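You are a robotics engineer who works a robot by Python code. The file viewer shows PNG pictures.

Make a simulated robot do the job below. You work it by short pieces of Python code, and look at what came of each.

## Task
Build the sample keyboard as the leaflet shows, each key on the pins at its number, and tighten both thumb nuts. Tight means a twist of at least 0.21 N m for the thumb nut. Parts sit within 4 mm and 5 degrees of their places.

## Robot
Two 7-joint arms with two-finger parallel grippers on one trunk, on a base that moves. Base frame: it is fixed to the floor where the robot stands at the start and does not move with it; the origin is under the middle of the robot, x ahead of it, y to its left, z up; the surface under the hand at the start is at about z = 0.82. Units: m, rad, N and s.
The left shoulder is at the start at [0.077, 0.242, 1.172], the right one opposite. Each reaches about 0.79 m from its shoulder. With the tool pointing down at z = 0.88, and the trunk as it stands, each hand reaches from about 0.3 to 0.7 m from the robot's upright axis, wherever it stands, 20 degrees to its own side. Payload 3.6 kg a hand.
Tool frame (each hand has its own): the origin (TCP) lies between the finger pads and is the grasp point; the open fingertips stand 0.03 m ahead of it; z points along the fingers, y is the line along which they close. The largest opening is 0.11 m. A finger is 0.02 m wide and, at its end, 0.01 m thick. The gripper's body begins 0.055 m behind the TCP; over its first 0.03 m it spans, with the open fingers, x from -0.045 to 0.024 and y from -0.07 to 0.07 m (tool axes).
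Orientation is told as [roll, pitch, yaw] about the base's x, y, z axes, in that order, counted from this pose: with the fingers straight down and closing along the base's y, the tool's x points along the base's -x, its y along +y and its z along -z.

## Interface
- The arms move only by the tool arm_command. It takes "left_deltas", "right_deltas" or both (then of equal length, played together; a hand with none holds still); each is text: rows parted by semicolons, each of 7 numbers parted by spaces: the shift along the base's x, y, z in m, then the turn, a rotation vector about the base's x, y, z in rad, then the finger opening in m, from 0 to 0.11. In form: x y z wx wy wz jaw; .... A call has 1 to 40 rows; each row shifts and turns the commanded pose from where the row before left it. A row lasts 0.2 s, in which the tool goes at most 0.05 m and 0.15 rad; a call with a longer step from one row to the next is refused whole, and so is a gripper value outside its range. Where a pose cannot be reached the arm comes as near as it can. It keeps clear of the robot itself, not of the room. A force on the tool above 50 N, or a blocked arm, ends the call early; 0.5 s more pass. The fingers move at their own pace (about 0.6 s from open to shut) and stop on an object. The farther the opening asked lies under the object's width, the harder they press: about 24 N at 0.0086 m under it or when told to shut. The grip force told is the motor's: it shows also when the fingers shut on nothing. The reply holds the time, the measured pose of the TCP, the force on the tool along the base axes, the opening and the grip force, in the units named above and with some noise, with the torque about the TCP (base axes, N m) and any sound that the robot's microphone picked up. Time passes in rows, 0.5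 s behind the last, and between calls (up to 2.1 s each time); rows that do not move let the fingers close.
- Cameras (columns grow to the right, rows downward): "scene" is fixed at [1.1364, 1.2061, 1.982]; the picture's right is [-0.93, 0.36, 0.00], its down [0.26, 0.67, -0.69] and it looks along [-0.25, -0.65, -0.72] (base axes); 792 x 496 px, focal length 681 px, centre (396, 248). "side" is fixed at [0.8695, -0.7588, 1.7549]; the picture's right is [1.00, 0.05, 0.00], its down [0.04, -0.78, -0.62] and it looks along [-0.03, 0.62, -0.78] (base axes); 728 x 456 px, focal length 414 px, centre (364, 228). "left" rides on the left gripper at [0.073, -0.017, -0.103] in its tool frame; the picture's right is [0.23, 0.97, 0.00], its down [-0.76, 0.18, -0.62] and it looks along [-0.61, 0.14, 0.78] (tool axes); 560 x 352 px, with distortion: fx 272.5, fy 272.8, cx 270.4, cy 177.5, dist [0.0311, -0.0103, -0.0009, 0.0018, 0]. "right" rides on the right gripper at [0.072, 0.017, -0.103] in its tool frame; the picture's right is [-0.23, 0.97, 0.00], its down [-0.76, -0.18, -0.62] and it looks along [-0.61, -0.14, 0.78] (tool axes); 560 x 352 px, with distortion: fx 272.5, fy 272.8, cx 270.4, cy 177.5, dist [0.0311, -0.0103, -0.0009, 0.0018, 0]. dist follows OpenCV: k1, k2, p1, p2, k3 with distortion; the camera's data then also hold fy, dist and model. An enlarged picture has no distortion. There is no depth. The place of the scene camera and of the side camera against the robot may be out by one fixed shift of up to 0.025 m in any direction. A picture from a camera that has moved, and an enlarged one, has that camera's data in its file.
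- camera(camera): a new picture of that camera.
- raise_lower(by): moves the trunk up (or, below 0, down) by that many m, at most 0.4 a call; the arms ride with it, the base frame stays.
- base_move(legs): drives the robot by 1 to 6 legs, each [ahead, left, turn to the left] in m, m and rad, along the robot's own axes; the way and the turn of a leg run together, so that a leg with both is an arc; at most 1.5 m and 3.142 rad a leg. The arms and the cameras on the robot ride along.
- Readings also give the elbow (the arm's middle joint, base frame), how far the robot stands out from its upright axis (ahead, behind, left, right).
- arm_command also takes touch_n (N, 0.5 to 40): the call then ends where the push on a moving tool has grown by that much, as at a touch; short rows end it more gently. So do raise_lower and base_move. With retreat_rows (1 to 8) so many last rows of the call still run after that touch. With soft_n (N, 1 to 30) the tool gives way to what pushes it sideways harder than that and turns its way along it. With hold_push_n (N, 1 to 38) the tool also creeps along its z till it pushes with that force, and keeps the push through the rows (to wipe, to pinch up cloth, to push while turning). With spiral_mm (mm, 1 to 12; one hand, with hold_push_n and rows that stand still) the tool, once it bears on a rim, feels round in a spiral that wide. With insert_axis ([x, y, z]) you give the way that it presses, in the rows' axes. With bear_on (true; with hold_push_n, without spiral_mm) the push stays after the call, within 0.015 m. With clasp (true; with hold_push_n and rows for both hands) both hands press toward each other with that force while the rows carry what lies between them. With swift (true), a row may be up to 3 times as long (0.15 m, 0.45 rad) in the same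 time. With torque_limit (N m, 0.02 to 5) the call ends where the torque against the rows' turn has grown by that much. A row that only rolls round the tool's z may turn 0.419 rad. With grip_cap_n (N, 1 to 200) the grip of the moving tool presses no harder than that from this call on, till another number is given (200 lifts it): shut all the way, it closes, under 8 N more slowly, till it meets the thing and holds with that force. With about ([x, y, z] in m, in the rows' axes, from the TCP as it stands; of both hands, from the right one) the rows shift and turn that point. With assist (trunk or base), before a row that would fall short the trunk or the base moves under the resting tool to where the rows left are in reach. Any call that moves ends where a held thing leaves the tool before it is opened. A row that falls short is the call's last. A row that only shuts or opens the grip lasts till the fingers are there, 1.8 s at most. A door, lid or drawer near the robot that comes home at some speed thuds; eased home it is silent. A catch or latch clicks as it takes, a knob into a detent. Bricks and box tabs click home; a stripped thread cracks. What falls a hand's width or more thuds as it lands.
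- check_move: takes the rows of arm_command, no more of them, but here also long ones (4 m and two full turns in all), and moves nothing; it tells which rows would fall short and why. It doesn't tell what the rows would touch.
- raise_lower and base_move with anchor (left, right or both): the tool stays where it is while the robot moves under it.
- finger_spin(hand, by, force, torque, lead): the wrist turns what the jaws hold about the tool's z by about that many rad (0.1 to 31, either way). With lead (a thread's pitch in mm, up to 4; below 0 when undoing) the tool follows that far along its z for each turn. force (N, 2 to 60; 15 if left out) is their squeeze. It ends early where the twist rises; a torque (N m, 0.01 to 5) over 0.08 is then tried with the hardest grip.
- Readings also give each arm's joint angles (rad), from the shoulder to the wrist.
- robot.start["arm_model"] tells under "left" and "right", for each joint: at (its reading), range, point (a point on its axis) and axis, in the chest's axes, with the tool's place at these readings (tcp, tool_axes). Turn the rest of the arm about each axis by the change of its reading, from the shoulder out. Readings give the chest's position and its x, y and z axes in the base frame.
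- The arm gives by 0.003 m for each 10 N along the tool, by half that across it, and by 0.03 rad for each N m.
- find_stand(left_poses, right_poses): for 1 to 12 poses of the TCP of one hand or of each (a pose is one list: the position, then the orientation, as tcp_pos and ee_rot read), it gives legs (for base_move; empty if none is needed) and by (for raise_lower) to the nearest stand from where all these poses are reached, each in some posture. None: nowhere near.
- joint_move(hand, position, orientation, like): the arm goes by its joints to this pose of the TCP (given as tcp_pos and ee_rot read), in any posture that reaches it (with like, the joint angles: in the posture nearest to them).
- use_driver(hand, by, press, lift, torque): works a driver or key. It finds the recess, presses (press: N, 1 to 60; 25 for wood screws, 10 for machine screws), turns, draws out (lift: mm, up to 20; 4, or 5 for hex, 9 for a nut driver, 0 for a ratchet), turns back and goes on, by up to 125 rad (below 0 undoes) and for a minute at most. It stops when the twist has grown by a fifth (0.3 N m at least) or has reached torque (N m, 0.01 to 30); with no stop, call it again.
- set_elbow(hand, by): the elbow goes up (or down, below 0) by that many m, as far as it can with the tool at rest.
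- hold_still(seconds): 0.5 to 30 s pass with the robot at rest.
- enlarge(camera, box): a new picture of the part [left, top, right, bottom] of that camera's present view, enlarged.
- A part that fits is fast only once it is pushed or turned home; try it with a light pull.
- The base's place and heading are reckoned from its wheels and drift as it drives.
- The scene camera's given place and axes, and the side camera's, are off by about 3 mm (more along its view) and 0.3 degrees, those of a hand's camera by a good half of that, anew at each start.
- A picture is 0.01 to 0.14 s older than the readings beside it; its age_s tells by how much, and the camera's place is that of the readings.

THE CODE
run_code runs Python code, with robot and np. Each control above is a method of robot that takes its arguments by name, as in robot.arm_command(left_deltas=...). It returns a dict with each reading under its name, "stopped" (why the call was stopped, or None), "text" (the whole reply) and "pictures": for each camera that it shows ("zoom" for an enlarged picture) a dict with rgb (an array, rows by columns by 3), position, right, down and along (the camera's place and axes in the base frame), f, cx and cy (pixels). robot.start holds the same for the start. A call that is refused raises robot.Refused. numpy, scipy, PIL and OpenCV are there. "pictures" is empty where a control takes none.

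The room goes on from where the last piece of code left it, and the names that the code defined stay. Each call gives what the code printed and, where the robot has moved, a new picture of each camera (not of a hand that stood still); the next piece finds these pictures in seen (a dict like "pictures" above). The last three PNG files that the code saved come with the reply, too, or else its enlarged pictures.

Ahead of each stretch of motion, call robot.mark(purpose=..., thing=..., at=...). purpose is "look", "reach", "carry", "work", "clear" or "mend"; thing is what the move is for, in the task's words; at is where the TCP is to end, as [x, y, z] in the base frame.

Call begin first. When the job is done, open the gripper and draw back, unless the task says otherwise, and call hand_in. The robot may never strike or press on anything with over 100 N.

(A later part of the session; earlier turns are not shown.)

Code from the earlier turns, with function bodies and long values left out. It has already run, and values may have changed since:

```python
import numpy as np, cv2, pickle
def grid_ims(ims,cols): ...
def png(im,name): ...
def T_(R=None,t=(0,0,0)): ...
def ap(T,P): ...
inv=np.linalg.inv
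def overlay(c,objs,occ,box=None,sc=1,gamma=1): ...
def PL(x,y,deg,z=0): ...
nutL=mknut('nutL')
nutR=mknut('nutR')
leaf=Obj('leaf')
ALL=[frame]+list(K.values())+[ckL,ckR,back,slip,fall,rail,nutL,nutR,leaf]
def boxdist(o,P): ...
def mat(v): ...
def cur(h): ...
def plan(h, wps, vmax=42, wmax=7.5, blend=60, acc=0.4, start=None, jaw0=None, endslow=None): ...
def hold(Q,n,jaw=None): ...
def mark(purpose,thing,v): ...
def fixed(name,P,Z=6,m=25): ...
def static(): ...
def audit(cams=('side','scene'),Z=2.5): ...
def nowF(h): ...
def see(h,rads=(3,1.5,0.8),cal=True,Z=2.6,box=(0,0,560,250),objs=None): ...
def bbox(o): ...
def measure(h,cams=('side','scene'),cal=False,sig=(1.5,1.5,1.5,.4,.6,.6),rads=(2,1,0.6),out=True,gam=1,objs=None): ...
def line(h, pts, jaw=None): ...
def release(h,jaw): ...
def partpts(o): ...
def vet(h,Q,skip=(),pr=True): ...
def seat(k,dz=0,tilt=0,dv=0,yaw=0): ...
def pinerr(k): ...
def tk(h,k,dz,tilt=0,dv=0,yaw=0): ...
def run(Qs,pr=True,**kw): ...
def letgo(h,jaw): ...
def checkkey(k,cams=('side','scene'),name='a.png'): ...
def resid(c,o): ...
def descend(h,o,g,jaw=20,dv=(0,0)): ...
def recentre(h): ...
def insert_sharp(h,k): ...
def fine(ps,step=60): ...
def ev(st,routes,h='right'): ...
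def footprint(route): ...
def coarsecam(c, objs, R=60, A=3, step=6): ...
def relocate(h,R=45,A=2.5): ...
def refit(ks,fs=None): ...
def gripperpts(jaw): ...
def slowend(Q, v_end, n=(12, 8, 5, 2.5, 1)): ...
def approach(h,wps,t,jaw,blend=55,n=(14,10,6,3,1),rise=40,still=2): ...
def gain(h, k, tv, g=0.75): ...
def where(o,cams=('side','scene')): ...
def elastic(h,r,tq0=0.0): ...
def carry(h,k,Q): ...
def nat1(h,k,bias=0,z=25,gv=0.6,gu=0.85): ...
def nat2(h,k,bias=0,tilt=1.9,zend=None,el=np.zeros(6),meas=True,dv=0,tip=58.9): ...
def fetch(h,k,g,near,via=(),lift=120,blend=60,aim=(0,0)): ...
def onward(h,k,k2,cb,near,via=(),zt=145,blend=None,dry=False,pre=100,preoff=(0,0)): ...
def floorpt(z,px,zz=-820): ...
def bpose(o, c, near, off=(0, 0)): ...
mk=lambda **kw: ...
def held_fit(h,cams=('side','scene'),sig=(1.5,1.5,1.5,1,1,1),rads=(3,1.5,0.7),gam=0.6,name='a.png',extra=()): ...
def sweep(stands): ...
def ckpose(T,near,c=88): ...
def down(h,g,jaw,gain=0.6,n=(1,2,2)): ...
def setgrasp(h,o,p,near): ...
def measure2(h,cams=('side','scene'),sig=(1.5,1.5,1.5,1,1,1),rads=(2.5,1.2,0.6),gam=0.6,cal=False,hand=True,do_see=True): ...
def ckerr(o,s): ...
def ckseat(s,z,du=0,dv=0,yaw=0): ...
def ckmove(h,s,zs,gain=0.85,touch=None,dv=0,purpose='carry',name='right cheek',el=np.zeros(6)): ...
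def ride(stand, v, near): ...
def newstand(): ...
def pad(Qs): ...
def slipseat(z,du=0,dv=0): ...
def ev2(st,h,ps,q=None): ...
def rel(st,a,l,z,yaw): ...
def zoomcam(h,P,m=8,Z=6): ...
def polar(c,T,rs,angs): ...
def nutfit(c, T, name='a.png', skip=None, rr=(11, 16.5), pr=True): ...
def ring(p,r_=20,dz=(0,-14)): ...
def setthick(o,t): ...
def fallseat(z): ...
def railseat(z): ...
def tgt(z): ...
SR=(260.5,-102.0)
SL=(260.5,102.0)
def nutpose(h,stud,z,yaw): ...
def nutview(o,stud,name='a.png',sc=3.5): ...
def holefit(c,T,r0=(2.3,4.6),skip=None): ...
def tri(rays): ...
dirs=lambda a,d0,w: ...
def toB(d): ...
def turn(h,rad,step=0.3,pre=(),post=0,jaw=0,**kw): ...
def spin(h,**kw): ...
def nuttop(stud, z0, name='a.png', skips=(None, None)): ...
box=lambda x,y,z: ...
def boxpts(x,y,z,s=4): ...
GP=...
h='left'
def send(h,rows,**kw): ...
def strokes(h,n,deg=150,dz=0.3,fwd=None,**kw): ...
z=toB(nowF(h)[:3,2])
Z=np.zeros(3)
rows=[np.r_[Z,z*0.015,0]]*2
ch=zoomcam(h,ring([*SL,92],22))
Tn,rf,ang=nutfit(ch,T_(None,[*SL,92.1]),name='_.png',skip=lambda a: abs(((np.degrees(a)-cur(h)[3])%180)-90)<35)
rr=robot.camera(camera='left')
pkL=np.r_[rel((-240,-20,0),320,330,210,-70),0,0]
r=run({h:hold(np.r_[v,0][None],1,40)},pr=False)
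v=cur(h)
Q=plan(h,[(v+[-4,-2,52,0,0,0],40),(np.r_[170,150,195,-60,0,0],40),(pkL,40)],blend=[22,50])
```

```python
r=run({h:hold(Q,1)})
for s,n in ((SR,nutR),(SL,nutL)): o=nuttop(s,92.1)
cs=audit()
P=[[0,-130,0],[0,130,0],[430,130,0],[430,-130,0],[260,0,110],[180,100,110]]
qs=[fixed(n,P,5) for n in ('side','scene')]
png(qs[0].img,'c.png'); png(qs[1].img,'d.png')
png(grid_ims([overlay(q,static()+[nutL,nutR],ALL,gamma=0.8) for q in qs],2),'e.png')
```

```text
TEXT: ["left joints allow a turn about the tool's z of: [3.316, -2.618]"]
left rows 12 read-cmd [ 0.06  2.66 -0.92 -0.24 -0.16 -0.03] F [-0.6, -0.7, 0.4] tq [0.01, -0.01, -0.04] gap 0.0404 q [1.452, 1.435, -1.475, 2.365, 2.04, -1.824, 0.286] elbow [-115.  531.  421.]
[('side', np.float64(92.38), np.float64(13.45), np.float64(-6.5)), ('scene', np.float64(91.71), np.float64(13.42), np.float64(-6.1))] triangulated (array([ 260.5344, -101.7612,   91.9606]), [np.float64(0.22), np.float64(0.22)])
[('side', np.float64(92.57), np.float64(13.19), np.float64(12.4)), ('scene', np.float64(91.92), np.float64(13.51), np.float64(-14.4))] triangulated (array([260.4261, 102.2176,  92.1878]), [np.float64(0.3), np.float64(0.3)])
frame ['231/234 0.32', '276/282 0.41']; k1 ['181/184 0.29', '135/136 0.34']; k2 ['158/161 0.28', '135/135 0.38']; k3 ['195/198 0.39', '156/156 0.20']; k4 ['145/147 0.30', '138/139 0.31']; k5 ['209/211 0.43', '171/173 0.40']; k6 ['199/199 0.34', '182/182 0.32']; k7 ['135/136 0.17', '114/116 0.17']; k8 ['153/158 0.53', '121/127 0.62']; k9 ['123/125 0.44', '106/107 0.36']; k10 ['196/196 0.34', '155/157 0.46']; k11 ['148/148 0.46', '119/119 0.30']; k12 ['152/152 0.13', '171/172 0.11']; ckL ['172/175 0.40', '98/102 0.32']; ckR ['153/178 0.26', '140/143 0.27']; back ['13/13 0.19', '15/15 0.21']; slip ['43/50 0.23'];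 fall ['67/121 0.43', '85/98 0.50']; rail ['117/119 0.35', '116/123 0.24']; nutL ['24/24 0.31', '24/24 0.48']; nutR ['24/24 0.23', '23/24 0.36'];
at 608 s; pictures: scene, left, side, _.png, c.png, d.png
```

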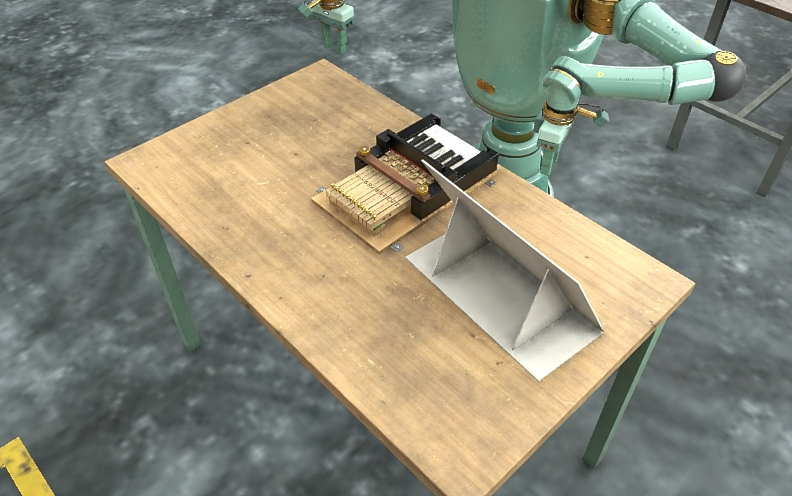

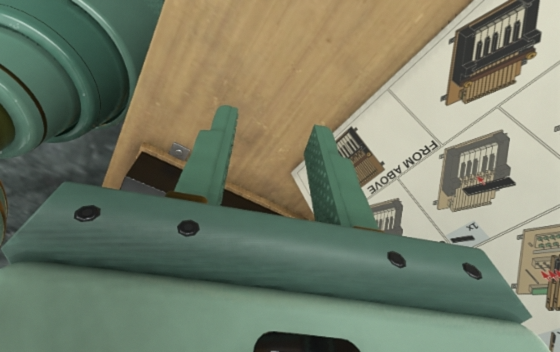

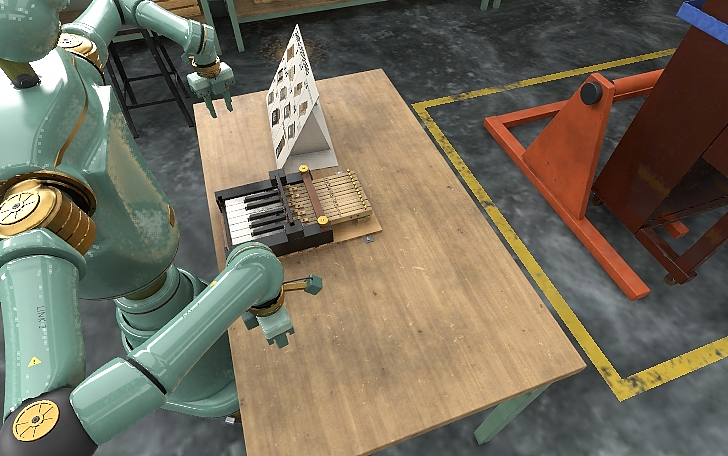

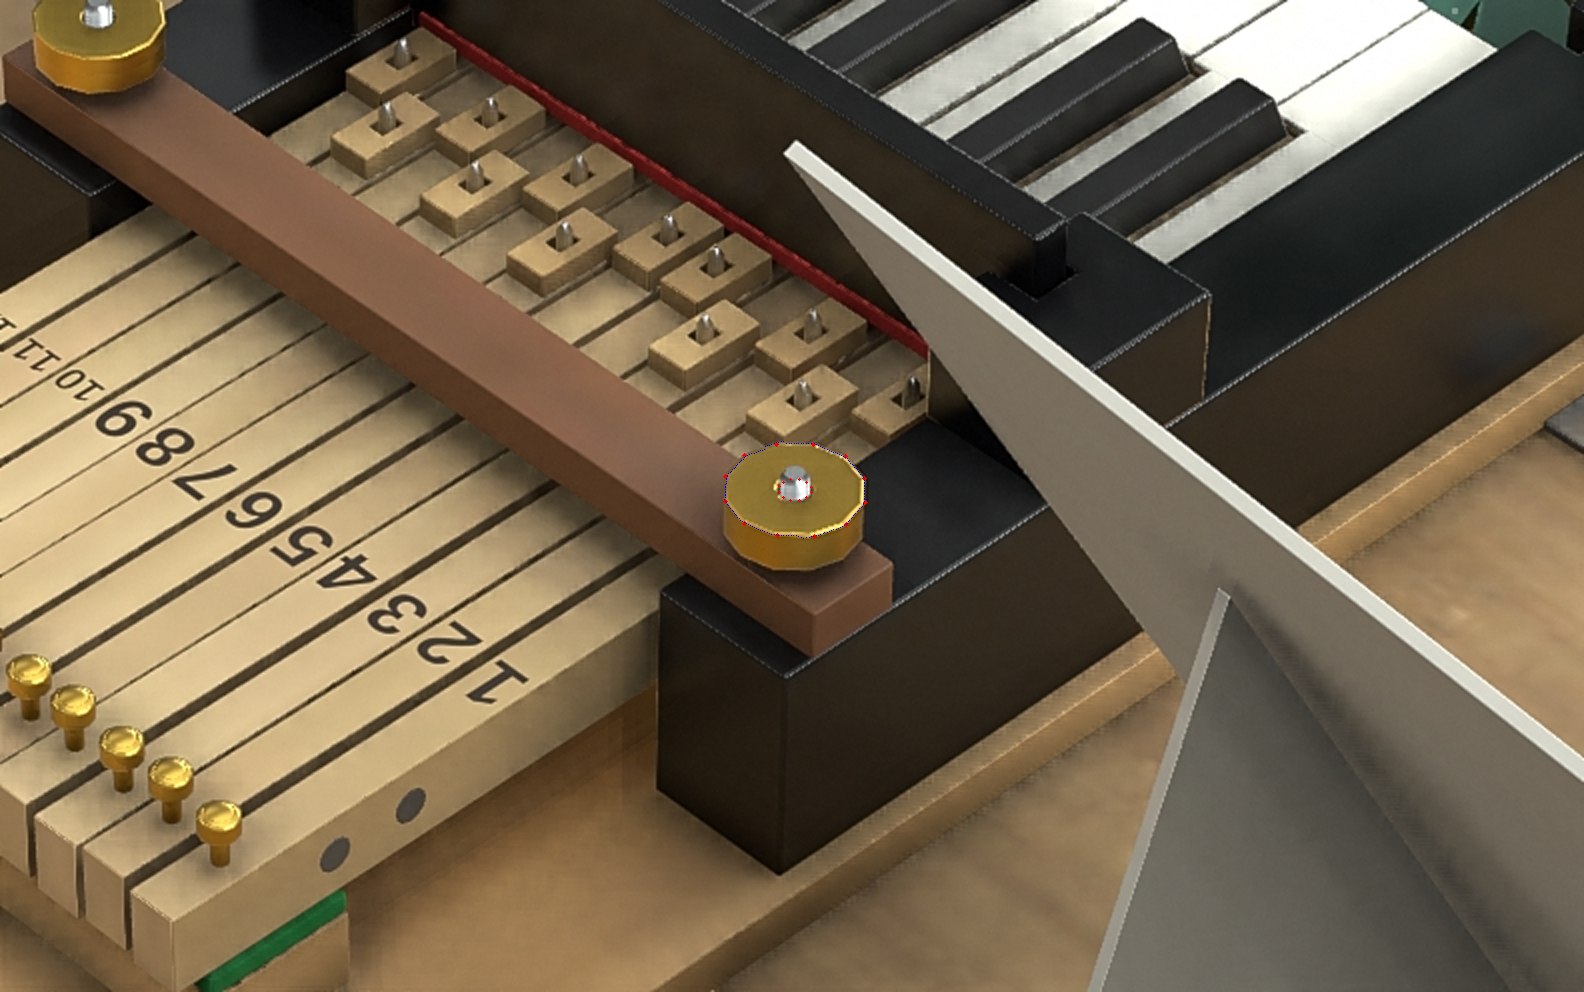

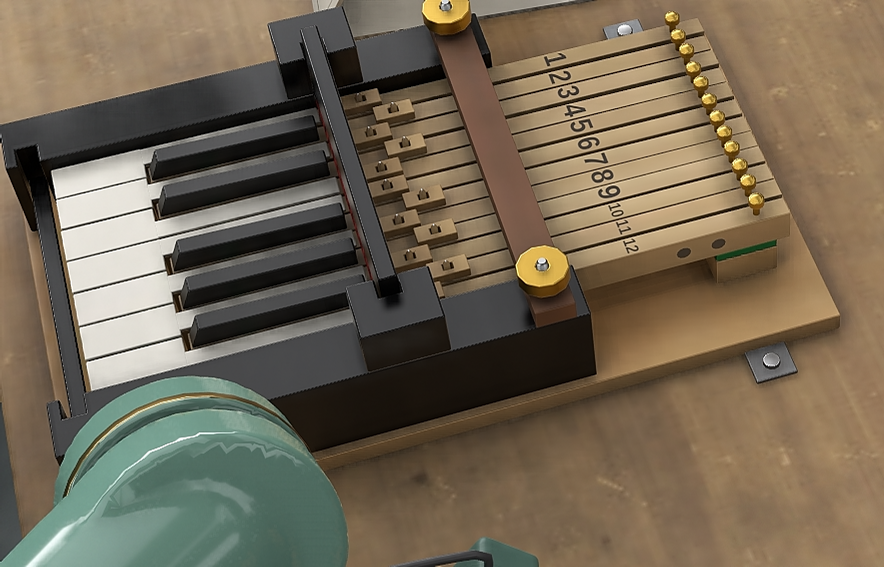

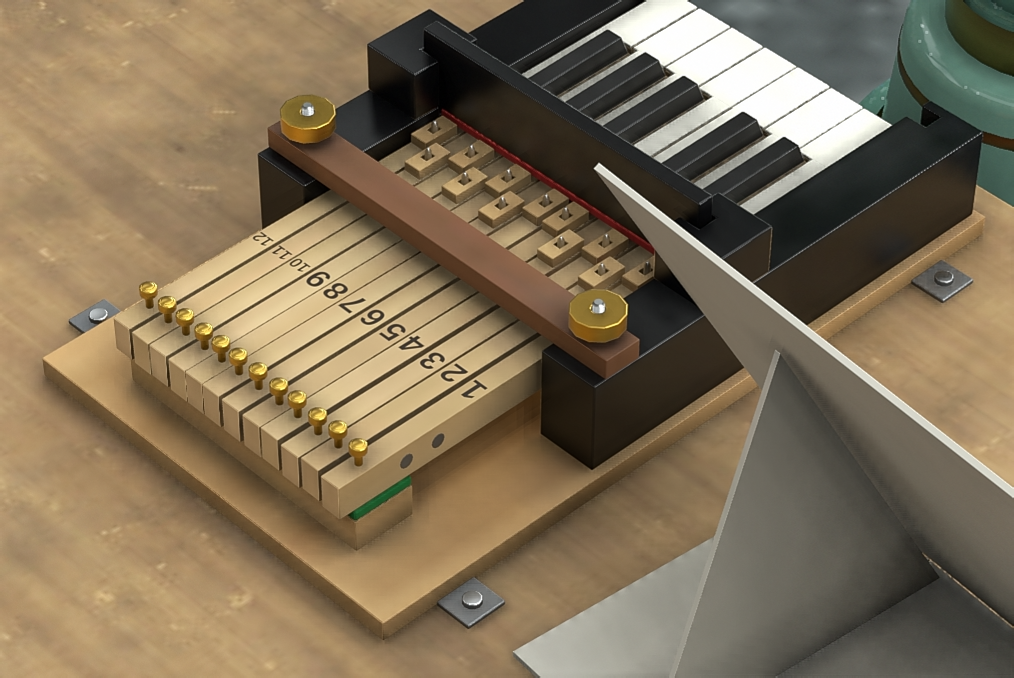

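```python
from PIL import Image
a = robot.camera(camera="scene")
b = robot.camera(camera="side")
Image.fromarray(a["pictures"]["scene"]["rgb"]).save("/tmp/final_scene.png")
Image.fromarray(b["pictures"]["side"]["rgb"]).save("/tmp/final_side.png")
print(b["text"][:1500])
```

```text
taken
at 608 s; pictures: final_scene.png, final_side.png
```

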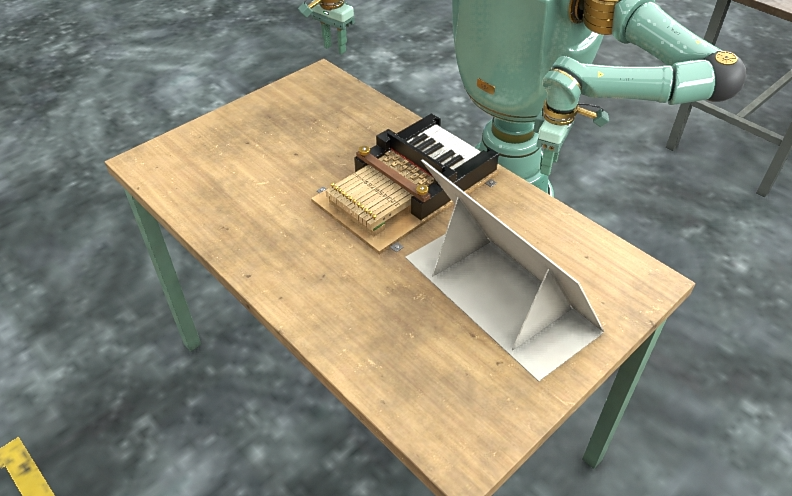

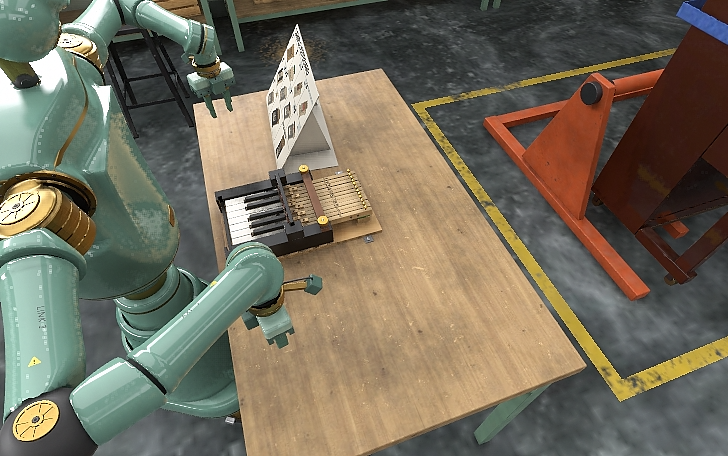

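Request:
hand_in()

```text
Handed in.
```

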